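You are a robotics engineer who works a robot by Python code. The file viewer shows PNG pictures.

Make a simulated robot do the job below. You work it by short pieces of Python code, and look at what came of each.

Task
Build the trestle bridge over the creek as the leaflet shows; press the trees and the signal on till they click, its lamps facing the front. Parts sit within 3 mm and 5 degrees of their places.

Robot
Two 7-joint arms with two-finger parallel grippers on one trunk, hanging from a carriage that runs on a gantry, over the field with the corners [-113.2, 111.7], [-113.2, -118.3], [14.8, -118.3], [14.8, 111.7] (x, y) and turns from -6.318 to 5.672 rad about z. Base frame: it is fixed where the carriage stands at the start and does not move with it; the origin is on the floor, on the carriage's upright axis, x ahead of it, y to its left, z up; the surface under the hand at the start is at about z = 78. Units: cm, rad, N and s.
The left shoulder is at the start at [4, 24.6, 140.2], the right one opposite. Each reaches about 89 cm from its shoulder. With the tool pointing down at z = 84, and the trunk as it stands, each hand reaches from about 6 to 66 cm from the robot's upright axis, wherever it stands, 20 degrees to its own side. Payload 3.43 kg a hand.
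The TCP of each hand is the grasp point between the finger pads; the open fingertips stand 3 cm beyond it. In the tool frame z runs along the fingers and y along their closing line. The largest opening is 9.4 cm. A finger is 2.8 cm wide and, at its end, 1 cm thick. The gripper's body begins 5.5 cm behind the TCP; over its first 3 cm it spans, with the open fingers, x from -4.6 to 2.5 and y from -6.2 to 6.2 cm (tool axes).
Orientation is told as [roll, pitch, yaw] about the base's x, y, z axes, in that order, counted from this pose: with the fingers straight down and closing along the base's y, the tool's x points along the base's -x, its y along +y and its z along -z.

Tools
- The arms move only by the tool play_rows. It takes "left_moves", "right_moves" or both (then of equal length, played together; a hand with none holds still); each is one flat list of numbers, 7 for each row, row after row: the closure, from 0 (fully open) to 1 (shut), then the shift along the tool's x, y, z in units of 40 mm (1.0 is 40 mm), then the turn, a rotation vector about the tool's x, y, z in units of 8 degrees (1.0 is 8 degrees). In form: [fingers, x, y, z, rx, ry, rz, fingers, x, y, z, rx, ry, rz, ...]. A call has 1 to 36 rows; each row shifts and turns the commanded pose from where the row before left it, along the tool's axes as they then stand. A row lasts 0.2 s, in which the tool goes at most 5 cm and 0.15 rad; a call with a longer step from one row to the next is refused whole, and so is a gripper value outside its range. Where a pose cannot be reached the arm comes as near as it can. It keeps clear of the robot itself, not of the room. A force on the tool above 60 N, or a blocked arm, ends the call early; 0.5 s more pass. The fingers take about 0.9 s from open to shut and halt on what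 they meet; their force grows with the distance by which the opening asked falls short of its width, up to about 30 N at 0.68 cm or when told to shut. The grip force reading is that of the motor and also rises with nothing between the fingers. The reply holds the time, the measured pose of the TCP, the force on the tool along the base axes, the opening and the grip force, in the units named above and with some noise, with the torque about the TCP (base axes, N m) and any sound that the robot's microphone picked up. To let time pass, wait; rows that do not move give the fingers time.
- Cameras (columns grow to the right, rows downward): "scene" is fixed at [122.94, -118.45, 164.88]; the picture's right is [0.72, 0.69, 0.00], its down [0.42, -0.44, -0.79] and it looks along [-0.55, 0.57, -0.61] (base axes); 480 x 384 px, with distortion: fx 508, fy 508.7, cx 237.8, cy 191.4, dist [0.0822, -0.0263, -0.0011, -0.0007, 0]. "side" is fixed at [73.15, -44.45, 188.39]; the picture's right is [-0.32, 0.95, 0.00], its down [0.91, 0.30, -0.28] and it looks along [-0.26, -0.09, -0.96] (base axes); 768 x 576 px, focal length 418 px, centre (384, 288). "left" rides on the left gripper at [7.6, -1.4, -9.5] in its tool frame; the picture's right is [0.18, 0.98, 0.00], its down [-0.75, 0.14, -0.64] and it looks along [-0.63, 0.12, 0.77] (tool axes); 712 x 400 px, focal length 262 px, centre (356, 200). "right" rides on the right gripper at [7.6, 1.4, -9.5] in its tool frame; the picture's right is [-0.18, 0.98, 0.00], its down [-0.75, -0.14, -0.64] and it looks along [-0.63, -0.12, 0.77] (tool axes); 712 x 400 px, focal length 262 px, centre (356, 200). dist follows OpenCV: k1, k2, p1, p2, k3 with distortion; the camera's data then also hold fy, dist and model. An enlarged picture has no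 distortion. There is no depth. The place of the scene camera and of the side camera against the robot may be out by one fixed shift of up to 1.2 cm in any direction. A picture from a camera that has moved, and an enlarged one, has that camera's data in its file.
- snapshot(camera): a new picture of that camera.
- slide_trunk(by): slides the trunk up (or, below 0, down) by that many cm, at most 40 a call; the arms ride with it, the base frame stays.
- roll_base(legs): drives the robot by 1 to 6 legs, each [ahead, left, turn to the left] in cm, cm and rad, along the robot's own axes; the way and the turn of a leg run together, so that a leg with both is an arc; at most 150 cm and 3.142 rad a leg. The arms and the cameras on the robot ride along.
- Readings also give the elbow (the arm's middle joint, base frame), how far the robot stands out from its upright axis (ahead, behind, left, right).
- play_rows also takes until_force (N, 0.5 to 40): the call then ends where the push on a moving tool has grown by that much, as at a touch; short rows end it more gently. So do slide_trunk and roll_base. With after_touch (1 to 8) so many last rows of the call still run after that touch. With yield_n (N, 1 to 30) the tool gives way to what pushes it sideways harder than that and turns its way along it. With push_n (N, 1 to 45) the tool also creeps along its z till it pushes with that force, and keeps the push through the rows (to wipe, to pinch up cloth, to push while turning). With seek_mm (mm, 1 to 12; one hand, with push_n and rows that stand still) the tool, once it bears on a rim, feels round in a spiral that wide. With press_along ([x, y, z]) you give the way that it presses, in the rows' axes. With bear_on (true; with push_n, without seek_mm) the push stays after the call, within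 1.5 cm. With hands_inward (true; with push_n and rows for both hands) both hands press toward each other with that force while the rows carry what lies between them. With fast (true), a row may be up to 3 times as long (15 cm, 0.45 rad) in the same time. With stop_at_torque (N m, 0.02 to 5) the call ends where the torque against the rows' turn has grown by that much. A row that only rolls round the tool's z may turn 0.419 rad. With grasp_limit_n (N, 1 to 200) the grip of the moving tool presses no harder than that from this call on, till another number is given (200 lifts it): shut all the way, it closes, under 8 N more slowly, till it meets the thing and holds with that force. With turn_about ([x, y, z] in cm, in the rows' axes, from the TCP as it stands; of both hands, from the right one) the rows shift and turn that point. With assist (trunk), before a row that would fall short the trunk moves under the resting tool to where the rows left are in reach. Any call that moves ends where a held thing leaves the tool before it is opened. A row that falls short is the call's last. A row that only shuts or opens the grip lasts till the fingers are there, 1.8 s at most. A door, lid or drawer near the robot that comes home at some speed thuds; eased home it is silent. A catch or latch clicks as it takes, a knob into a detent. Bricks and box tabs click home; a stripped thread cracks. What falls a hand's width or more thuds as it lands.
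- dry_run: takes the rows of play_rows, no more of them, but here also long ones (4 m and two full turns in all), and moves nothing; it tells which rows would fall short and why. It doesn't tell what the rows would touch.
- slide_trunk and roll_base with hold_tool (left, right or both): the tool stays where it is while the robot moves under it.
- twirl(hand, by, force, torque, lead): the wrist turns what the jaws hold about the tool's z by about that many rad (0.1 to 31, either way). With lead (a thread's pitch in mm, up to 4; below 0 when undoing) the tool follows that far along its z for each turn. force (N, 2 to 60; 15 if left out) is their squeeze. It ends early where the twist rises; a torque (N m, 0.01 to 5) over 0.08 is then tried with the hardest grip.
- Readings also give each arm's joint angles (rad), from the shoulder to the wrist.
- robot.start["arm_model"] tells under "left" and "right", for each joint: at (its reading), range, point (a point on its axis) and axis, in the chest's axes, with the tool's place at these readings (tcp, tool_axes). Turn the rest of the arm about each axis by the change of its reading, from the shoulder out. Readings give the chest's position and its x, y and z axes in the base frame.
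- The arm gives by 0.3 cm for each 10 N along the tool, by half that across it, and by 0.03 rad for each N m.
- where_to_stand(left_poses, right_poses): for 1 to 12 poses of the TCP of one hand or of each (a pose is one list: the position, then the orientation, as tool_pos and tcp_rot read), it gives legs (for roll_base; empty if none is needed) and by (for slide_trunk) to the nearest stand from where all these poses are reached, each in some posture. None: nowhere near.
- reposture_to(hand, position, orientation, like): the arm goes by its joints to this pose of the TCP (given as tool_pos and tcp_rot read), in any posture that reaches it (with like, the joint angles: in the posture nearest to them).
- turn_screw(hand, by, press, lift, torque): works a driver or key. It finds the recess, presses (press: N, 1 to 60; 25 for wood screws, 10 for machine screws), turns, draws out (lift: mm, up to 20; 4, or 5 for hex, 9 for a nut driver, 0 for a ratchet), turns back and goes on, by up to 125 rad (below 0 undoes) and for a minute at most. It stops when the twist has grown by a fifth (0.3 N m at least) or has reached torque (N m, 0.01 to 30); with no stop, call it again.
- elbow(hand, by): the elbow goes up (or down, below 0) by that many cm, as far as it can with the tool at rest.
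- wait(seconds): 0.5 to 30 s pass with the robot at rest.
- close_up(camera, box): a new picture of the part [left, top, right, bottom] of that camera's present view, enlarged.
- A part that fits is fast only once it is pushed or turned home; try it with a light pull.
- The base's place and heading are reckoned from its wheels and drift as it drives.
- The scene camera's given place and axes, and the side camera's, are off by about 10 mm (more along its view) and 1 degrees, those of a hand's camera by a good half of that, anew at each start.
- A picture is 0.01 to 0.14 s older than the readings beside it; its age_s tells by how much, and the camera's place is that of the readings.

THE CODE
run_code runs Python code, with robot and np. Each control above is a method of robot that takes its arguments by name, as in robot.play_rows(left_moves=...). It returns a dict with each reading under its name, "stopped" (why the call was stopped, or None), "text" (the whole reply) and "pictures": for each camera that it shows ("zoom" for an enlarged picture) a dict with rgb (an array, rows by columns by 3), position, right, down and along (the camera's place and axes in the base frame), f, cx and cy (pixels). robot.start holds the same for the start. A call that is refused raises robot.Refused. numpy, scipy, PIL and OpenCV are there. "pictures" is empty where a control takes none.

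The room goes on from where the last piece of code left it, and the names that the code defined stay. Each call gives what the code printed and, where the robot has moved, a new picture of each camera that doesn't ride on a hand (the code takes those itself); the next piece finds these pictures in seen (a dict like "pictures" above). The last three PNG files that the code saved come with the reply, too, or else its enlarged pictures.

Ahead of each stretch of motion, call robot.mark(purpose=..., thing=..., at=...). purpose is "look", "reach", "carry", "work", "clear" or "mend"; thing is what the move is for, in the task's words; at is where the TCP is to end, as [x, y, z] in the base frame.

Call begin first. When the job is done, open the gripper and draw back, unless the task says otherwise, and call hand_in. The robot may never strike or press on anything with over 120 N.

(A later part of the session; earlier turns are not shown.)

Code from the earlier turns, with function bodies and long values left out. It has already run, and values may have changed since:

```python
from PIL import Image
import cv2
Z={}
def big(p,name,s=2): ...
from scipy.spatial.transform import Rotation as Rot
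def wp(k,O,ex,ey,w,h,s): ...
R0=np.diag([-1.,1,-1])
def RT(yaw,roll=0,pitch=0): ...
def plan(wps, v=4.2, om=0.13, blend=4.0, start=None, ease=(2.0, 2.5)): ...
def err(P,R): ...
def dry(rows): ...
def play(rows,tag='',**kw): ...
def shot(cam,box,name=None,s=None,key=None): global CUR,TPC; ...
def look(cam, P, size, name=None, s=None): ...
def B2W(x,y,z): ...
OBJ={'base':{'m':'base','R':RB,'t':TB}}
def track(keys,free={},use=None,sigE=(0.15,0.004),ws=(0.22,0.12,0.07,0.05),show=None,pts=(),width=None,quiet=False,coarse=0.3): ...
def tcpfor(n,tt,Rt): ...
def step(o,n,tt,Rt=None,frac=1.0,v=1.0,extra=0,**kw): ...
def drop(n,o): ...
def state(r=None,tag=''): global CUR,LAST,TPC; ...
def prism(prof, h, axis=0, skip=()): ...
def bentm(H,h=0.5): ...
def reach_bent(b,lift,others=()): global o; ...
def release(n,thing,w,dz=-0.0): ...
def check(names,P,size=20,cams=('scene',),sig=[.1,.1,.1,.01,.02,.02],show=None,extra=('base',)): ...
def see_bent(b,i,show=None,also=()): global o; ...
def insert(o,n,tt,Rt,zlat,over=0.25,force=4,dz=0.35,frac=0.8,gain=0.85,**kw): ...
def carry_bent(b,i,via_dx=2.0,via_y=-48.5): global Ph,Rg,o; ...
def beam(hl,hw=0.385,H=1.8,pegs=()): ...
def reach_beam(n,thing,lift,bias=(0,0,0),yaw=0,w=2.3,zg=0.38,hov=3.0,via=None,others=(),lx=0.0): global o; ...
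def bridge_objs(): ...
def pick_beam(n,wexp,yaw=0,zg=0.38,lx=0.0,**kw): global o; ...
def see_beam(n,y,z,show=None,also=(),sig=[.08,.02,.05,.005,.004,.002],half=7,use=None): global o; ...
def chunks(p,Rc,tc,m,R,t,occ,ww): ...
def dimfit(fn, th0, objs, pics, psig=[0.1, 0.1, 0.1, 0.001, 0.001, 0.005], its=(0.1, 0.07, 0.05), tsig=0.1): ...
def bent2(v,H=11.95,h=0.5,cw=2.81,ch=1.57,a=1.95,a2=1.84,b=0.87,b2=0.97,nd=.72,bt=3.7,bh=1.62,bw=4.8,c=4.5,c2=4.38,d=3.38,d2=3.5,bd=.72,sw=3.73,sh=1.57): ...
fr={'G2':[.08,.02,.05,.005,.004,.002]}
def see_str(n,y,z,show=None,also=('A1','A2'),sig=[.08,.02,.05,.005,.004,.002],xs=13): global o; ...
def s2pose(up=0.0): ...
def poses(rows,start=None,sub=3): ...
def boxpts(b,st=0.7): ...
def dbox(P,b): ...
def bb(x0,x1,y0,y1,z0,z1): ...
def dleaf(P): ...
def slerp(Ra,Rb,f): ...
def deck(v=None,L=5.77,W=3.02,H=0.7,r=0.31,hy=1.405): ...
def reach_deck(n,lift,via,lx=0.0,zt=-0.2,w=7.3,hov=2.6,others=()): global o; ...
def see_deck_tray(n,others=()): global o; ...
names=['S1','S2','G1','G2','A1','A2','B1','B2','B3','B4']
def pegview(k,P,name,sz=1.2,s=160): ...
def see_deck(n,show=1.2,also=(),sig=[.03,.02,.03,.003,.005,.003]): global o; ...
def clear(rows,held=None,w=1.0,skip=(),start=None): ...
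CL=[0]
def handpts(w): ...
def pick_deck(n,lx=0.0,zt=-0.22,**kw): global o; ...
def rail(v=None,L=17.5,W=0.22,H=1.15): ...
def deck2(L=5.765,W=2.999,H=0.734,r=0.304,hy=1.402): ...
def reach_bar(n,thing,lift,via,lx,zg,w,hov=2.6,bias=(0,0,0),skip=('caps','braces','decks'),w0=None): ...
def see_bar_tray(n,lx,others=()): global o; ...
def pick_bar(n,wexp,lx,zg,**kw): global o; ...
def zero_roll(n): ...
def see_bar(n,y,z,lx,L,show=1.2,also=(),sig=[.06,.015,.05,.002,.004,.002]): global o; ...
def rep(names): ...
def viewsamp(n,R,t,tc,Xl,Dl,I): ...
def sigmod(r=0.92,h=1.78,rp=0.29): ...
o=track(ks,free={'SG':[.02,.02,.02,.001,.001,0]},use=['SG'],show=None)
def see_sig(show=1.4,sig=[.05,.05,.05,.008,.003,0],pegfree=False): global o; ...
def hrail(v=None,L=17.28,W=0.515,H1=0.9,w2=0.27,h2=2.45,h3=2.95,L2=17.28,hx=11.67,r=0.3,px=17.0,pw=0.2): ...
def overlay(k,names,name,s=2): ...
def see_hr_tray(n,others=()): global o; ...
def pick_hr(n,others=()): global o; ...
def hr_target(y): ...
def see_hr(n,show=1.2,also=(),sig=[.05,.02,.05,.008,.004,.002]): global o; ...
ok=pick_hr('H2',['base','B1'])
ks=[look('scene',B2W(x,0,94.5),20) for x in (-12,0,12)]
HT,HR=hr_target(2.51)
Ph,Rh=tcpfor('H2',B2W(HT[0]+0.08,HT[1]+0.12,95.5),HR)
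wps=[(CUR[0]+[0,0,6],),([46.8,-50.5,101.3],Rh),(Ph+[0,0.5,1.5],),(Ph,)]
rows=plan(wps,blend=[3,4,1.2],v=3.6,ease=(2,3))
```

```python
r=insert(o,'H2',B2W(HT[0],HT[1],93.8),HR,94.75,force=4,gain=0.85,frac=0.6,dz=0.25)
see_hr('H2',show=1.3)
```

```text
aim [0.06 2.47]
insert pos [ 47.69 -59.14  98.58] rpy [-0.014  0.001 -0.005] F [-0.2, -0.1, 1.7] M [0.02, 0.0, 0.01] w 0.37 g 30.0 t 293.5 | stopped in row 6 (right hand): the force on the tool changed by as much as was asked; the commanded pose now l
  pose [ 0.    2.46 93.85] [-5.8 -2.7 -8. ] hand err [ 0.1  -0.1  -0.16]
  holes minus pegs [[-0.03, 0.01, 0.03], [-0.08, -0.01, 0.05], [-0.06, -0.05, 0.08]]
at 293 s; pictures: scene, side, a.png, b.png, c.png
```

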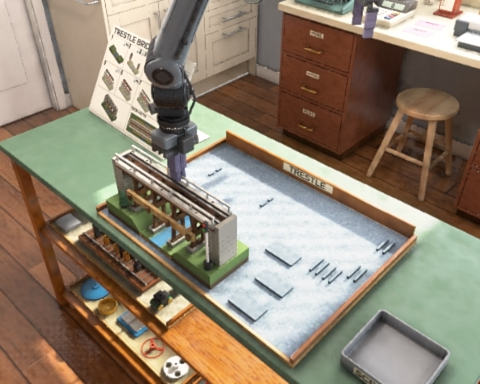

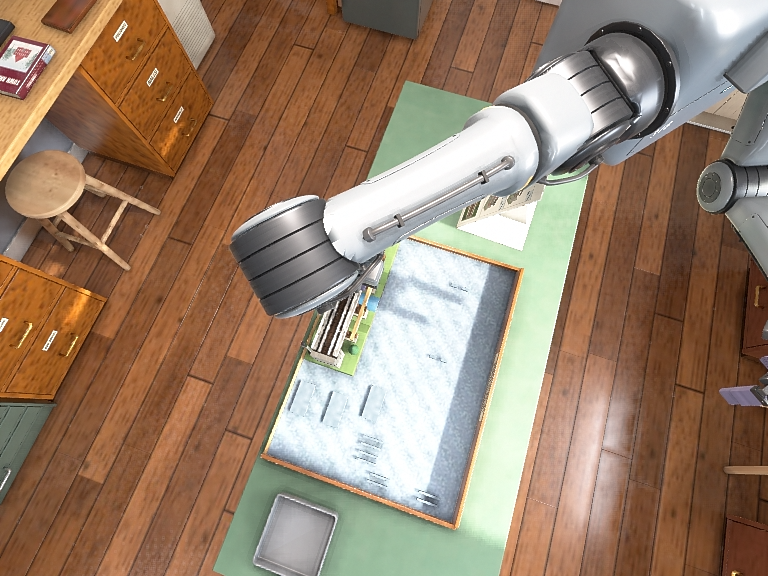

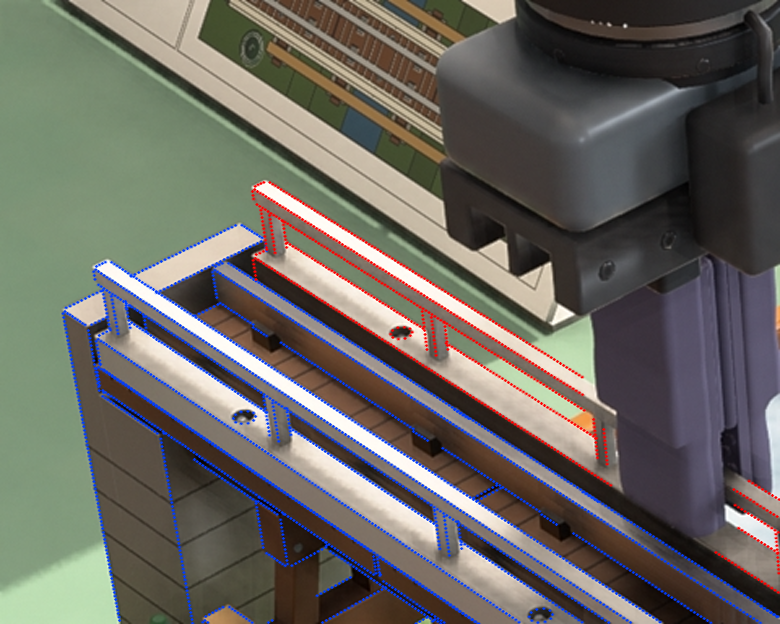

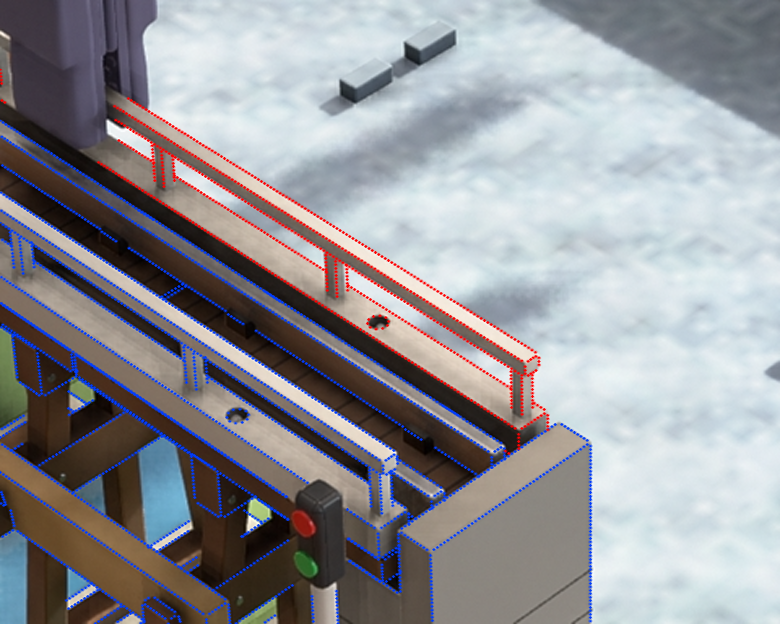

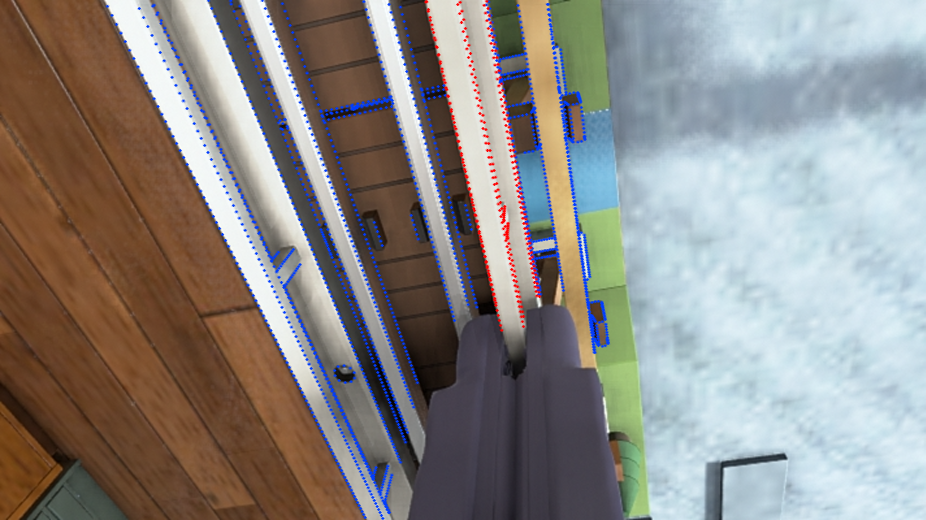

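```python
release('H2','railing',2.0)
Pend=np.array([47.0,-24.0,105.0]); robot.mark(purpose='clear',thing='bridge',at=Pend.tolist())
rows=plan([(CUR[0]+[0,0,5.5],),(Pend,RT(0.5),0.0)],blend=[1.5],v=3.8,ease=(2.5,2.5)); print(len(rows))
play(rows); print(LAST['right_joint angles'],[l for l in LAST['text'].split('\n') if 'heard' in l])
KF=[look('scene',B2W(x,0,89),26) for x in (-11,0,11)]+[look('side',B2W(x,0,92),26) for x in (-10,10)]
names=['A1','A2','B1','B2','B3','B4','G1','G2','S1','S2','D1','D2','D3','R1','R2','H1','H2']
fr={n:[.04,.04,.02,.003,.003,.004] for n in names}; fr.update({n:[.03,.03,.03,.008,.008,0] for n in ('tree1','tree2','SG')})
o_=track(KF,free=fr,use=[m for m in bridge_objs() if m!='PEG']+['tree1','tree2'],show=None,quiet=True); rep(list(fr))
big(Z[KF[3]],'b.png',1.6); big(Z[KF[4]],'c.png',1.6); k=look('scene',B2W(0,0,89),48,'a.png')
```

```text
open pos [ 47.69 -59.14  98.58] rpy [-0.014  0.    -0.005] F [1.0, -0.1, -0.2] M [-0.02, 0.02, -0.02] w 1.99 g 0.2 t 294.2
14
DRY: right hand would fall short: row 8, 10, 11, 12, 13, 14 (row 8: joint 4 at its end (1 is at the shoulder); short by 3.5 cm and 0.052 rad; another posture of the arm reaches the last pose; with assist the robot looks for a place from which the rows are in reach)
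Traceback (most recent call last):
  File "code160", line 5, in <module>
    play(rows); print(LAST['right_joint angles'],[l for l in LAST['text'].split('\n') if 'heard' in l])
    ~~~~^^^^^^
  File "code26", line 9, in play
    if not ok: raise RuntimeError('dry run not clean')
               ^^^^^^^^^^^^^^^^^^^^^^^^^^^^^^^^^^^^^^^
RuntimeError: dry run not clean
at 294 s; pictures: scene, side
```

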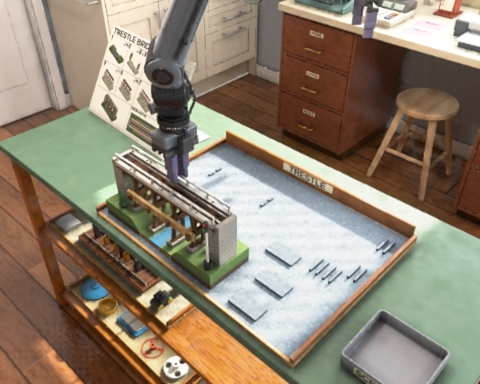

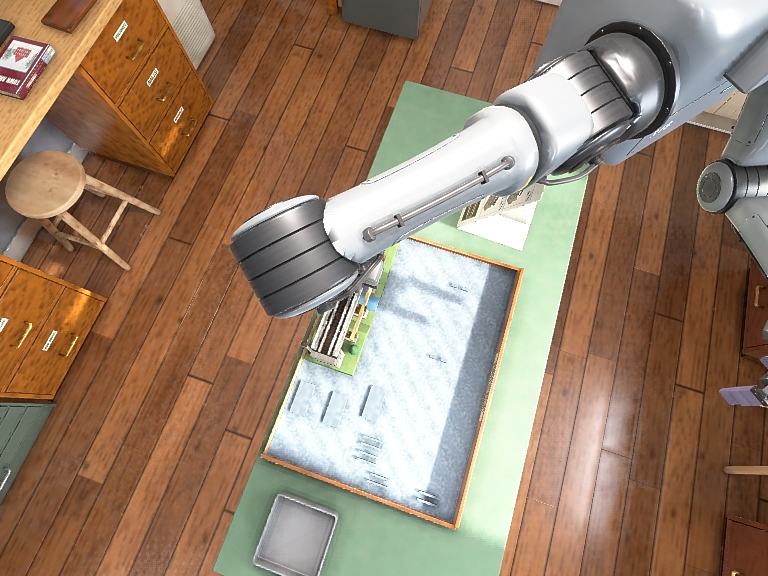

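```python
for Pend,yw in (([58,-22,101],0.5),([62,-24,101],0.4),([55,-24,99],0.5)):
    rows=plan([(CUR[0]+[0,0,5.0],),(np.array(Pend,float),RT(yw),0.0)],blend=[1.5],v=3.8,ease=(2.5,2.5)); ok,t=dry(rows); print(Pend,ok,len(rows))
    if ok: break
print([np.round(p-CUR[0],1).tolist() for p,R in poses(rows,CUR)[::3]][:6], np.round([r[0] for r in rows],2))
```

```text
[58, -22, 101] True 14
[[0.0, 0.0, 0.0], [0.0, 0.0, 0.7], [0.0, 0.0, 3.0], [0.6, 2.2, 4.8], [1.6, 5.8, 4.6], [2.6, 9.3, 4.4]] [0.79 0.79 0.74 0.67 0.59 0.51 0.44 0.36 0.29 0.21 0.14 0.06 0.02 0.  ]
at 294 s; pictures: scene, side
```

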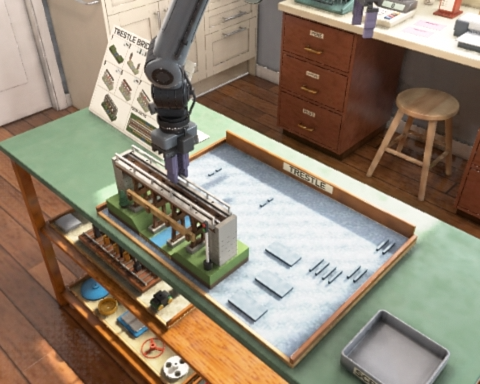

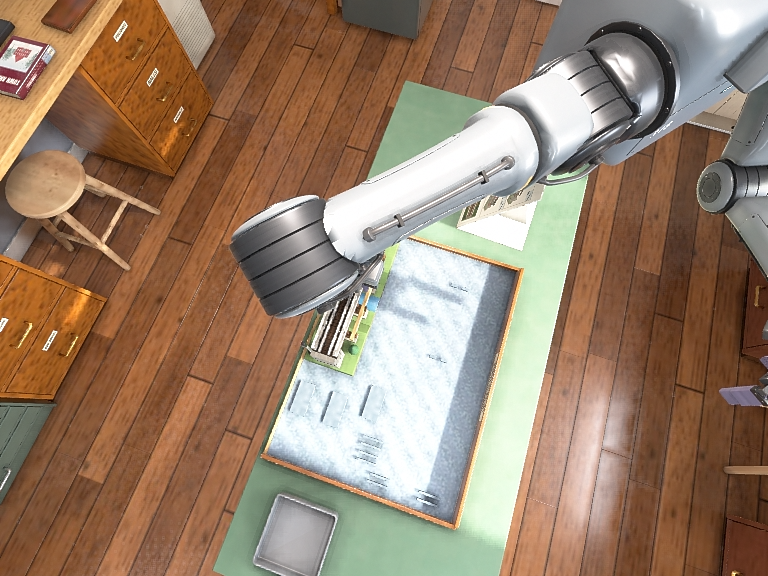

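```python
robot.mark(purpose='clear',thing='bridge',at=[58.0,-22.0,101.0])
play(rows); print(LAST['right_joint angles'],[l for l in LAST['text'].split('\n') if 'heard' in l])
KF=[look('scene',B2W(x,0,89),26) for x in (-11,0,11)]+[look('side',B2W(x,0,92),26) for x in (-10,10)]
names=['A1','A2','B1','B2','B3','B4','G1','G2','S1','S2','D1','D2','D3','R1','R2','H1','H2']
fr={n:[.04,.04,.02,.003,.003,.004] for n in names}; fr.update({n:[.03,.03,.03,.008,.008,0] for n in ('tree1','tree2','SG')})
o_=track(KF,free=fr,use=[m for m in bridge_objs() if m!='PEG']+['tree1','tree2'],show=None,quiet=True); rep(list(fr))
big(Z[KF[3]],'b.png',1.6); big(Z[KF[4]],'c.png',1.6); k=look('scene',B2W(0,0,89),48,'a.png')
```

```text
pos [ 57.96 -22.05 100.99] rpy [0.    0.006 0.5  ] F [0.2, 0.2, -0.1] M [0.0, 0.01, -0.03] w 9.28 g 0.0 t 297.4
[0.375, 1.19, -0.899, 2.124, -1.335, -0.555, 2.686] []
A1 [-16.94  -0.02  83.46] [  -0.5   -1.1 3137.7]
A2 [16.95 -0.   83.47] [0.7 3.1 1. ]
B1 [-3.51  0.02 80.6 ] [ 2.3 -3.   2.7]
B2 [-10.57  -0.03  83.44] [2.6 0.5 2.5]
B3 [ 3.57 -0.04 80.63] [ 0.5 -1.9  0.8]
B4 [10.6  -0.02 83.44] [ 1.5 -2.2  3.4]
G1 [-0.05 -3.9  87.39] [ 2.5 -0.8  2.7]
G2 [-0.12  3.86 87.46] [ 1.9 -2.2 -1.5]
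S1 [-0.04  1.44 91.22] [3.7 1.6 2.7]
S2 [ 0.07 -1.4  91.21] [-1.7 -3.9 -2.3]
D1 [11.78 -0.1  93.06] [ 4.3 -1.1 -4.9]
D2 [ 0.05 -0.01 93.05] [ 4.8 -1.3 -5.5]
D3 [-11.61  -0.01  93.08] [ 1.   0.2 -3.8]
R1 [-0.    1.07 93.82] [ 8.9 -0.4 -7.1]
R2 [ 0.09 -1.19 93.82] [-7.1 -0.2 -5.1]
H1 [ 0.1  -2.54 93.82] [-3.1 -0.5 -5.3]
H2 [ 0.    2.48 93.83] [-1.9 -1.  -6.6]
tree1 [-13.46  -4.78  83.37] [ 5.9 -3.2 -0. ]
tree2 [13.44  4.69 83.36] [ 0.1 -0.  -0. ]
SG [17.1  -4.75 83.45] [-3.  -1.4  2. ]
at 297 s; pictures: scene, side, b.png, c.png, a.png
```

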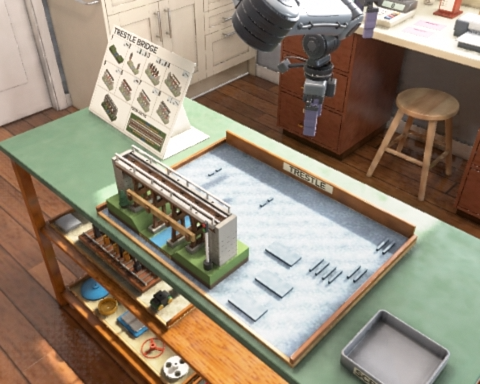

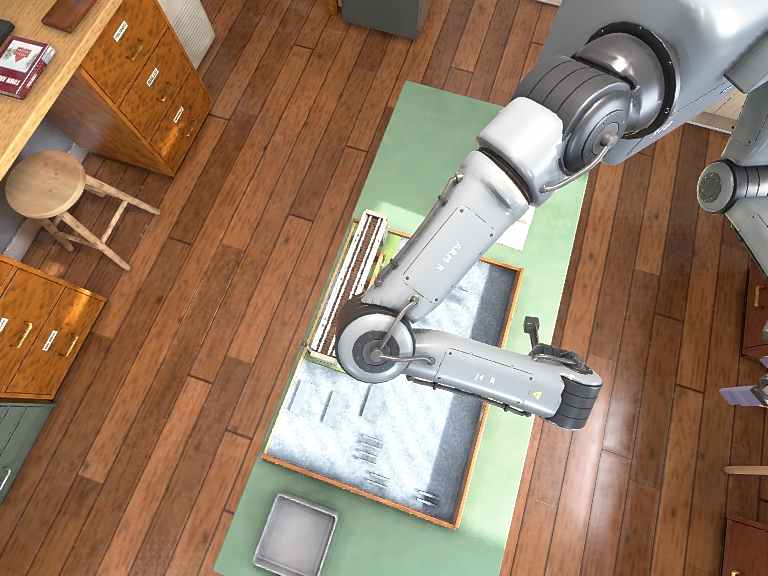

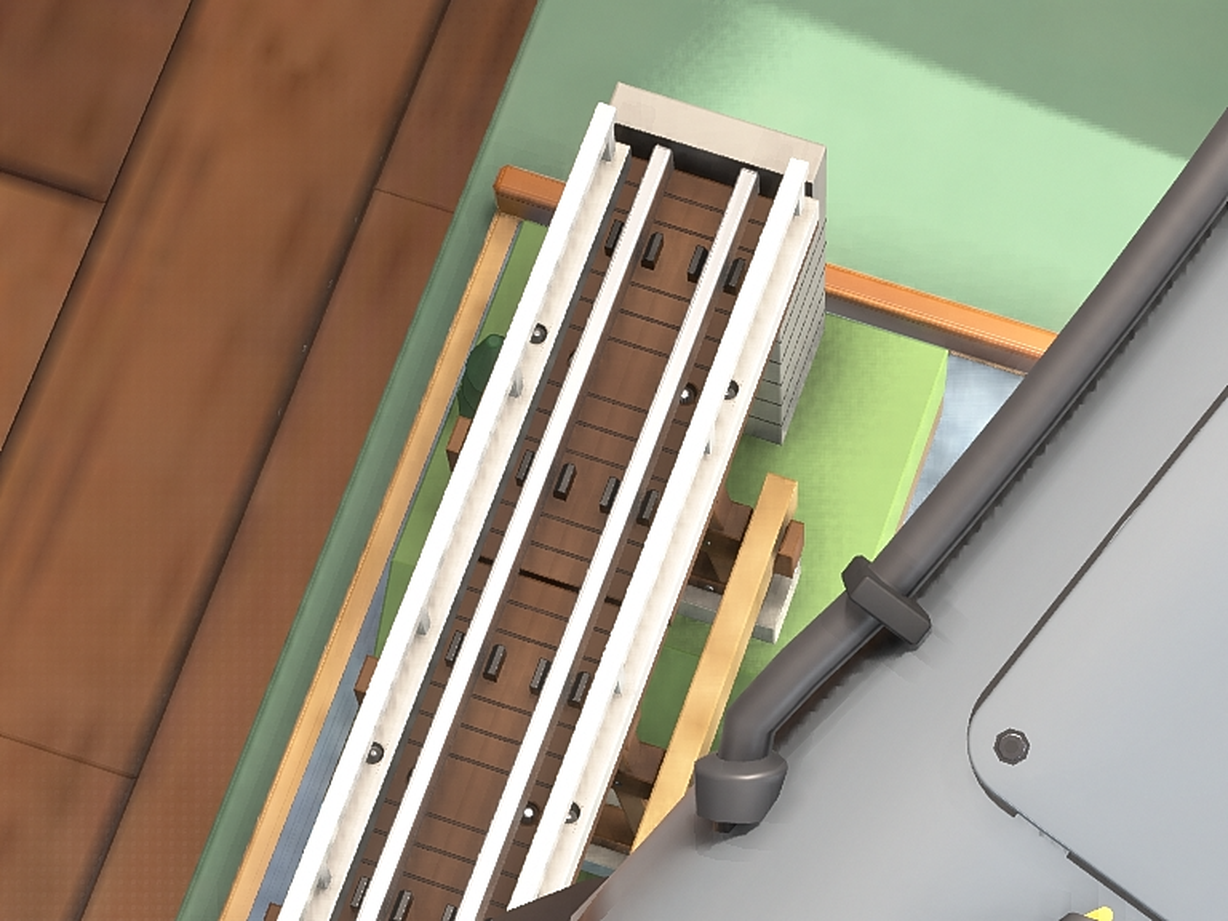

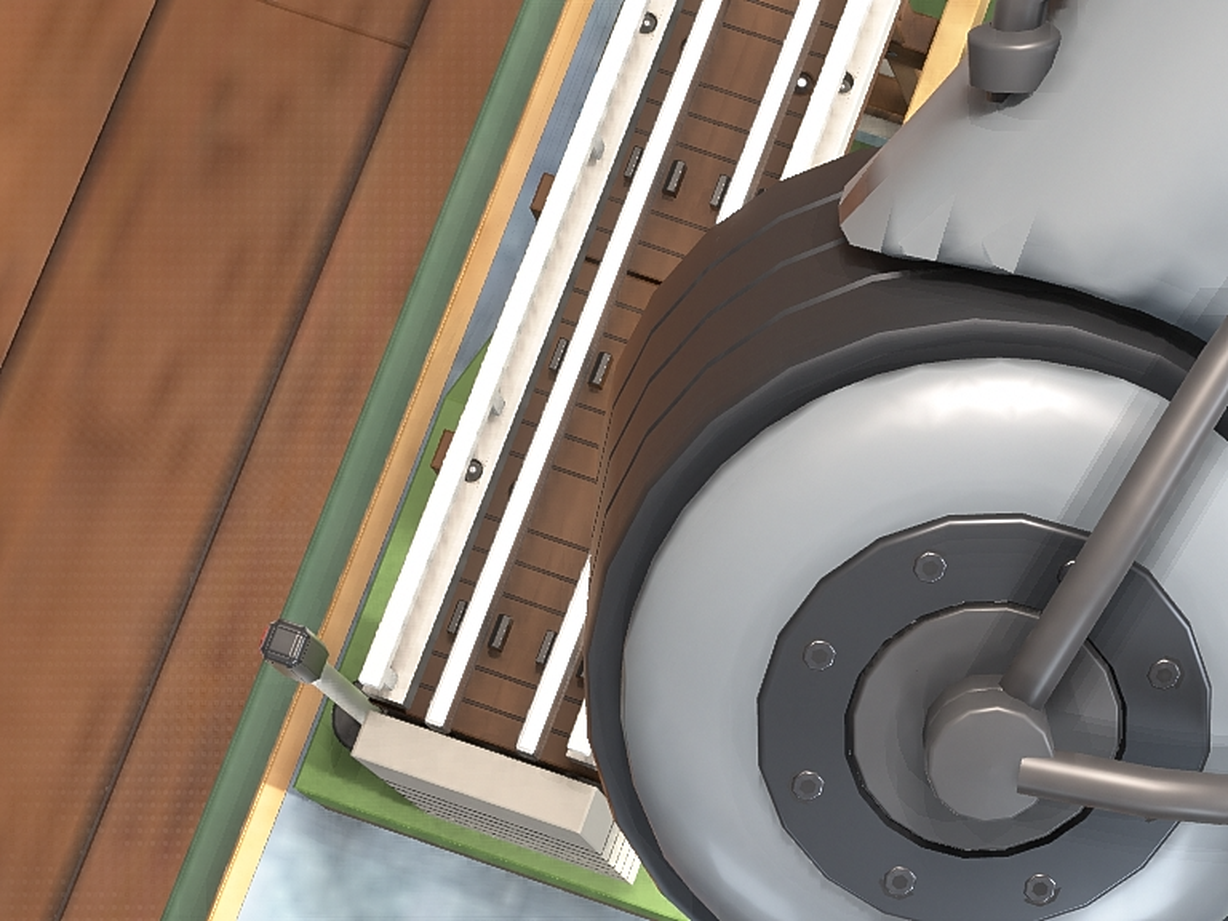

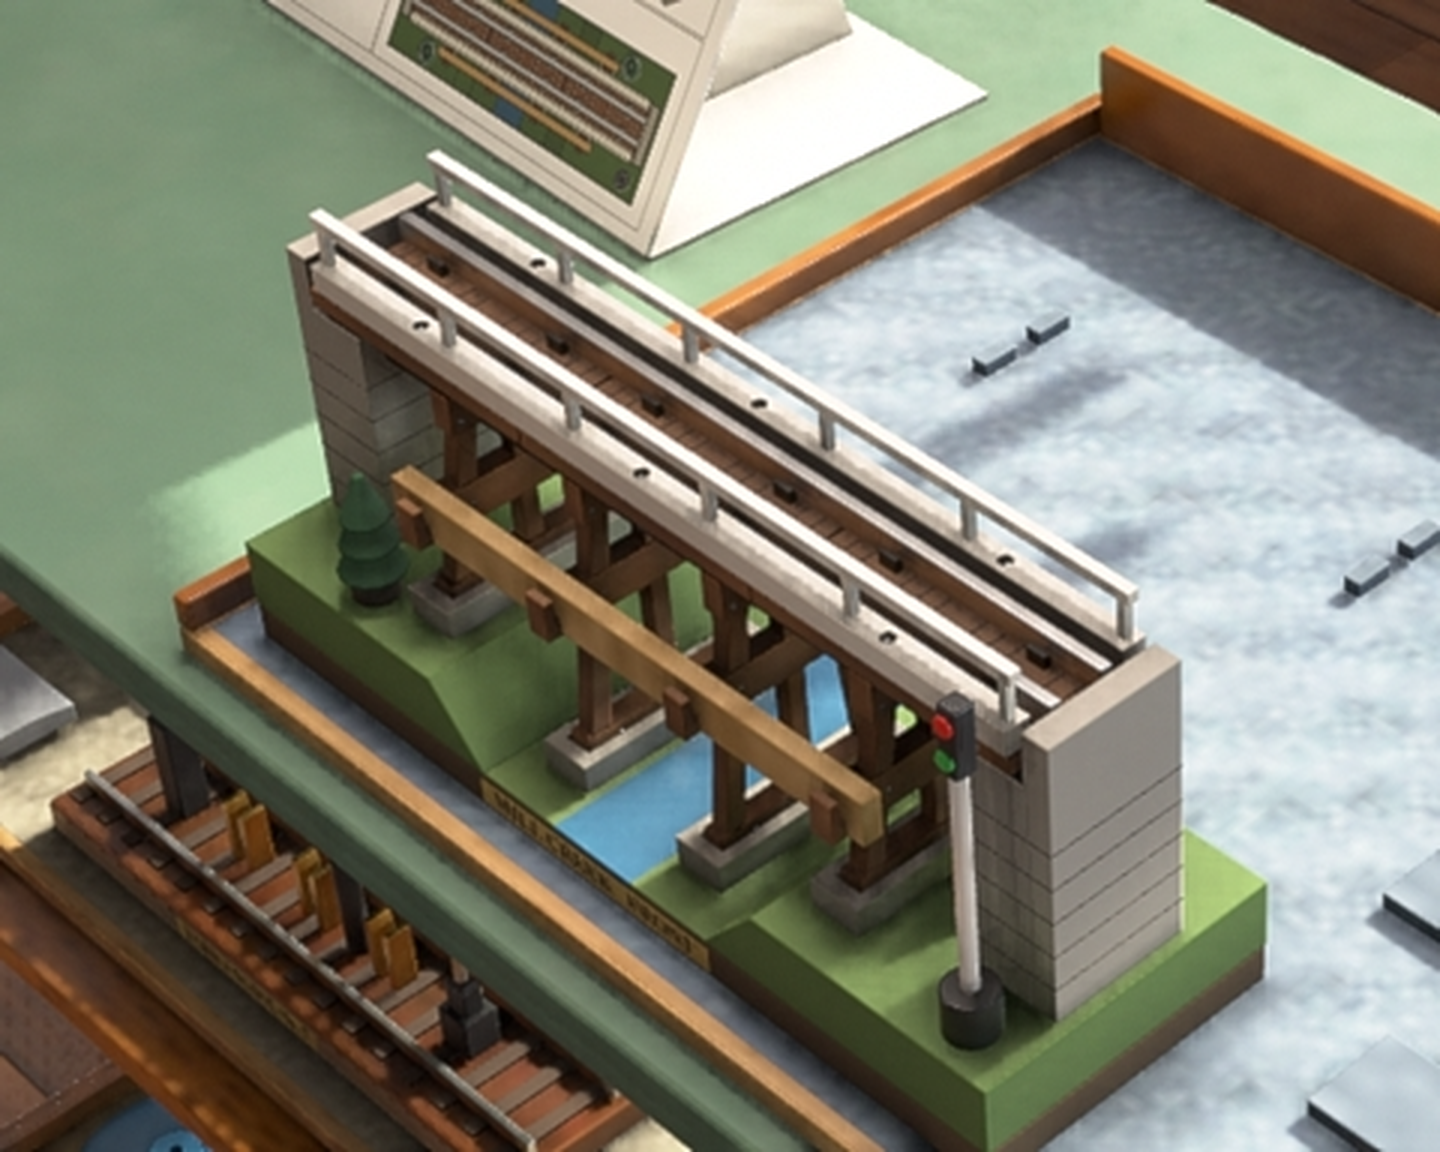

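```python
k=look('side',OBJ['SG']['t']+[0,0,13],10)
im=wp(k,OBJ['SG']['t']+[-1,-1,13.4],[0,1,0],[1,0,0],2,2,300).copy()
for v in (0.73,1.27): cv2.line(im,(int(v*300),0),(int(v*300),600),(255,0,0),1); cv2.line(im,(0,int(v*300)),(600,int(v*300)),(255,0,0),1)
Image.fromarray(im).save('b.png')
k=shot('scene',[85,20,225,160],'a.png')
```

```text
at 297 s; pictures: b.png, a.png
```

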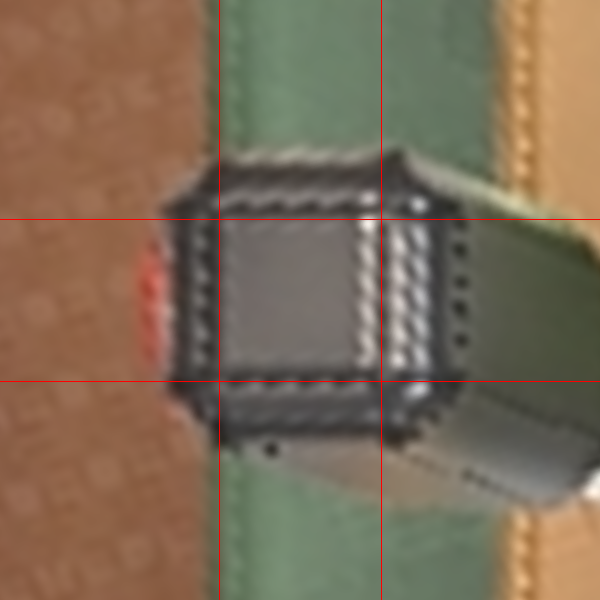

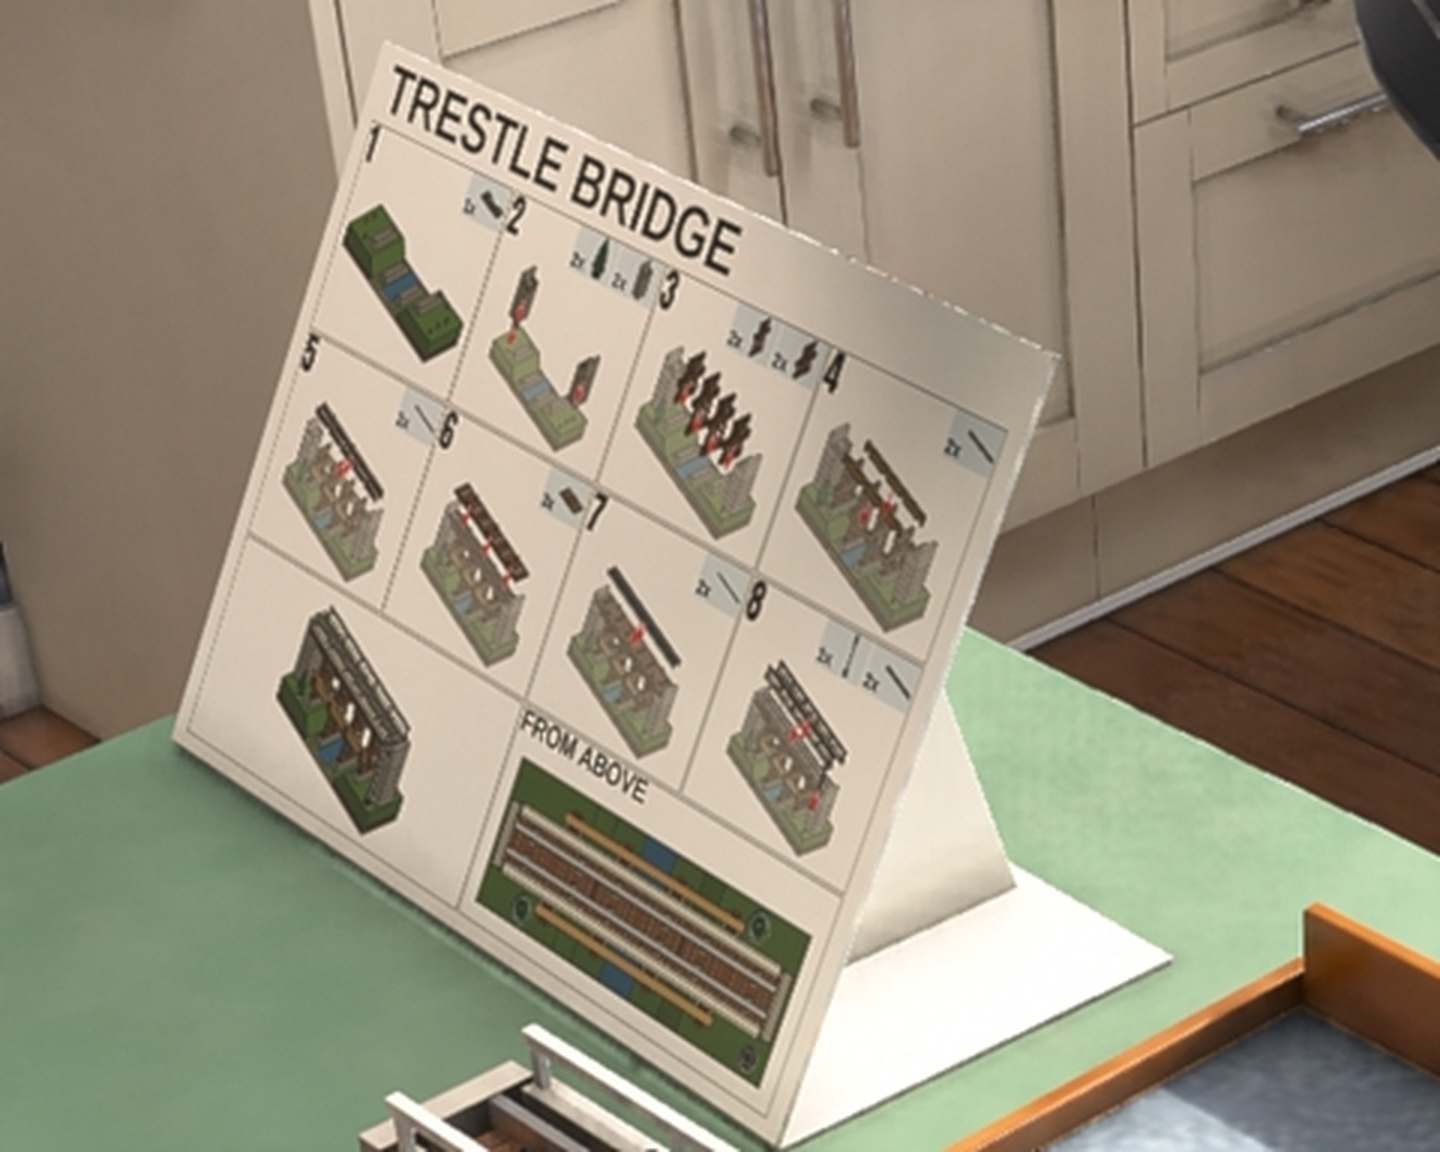

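Request:
hand_in()

```text
Handed in.
```

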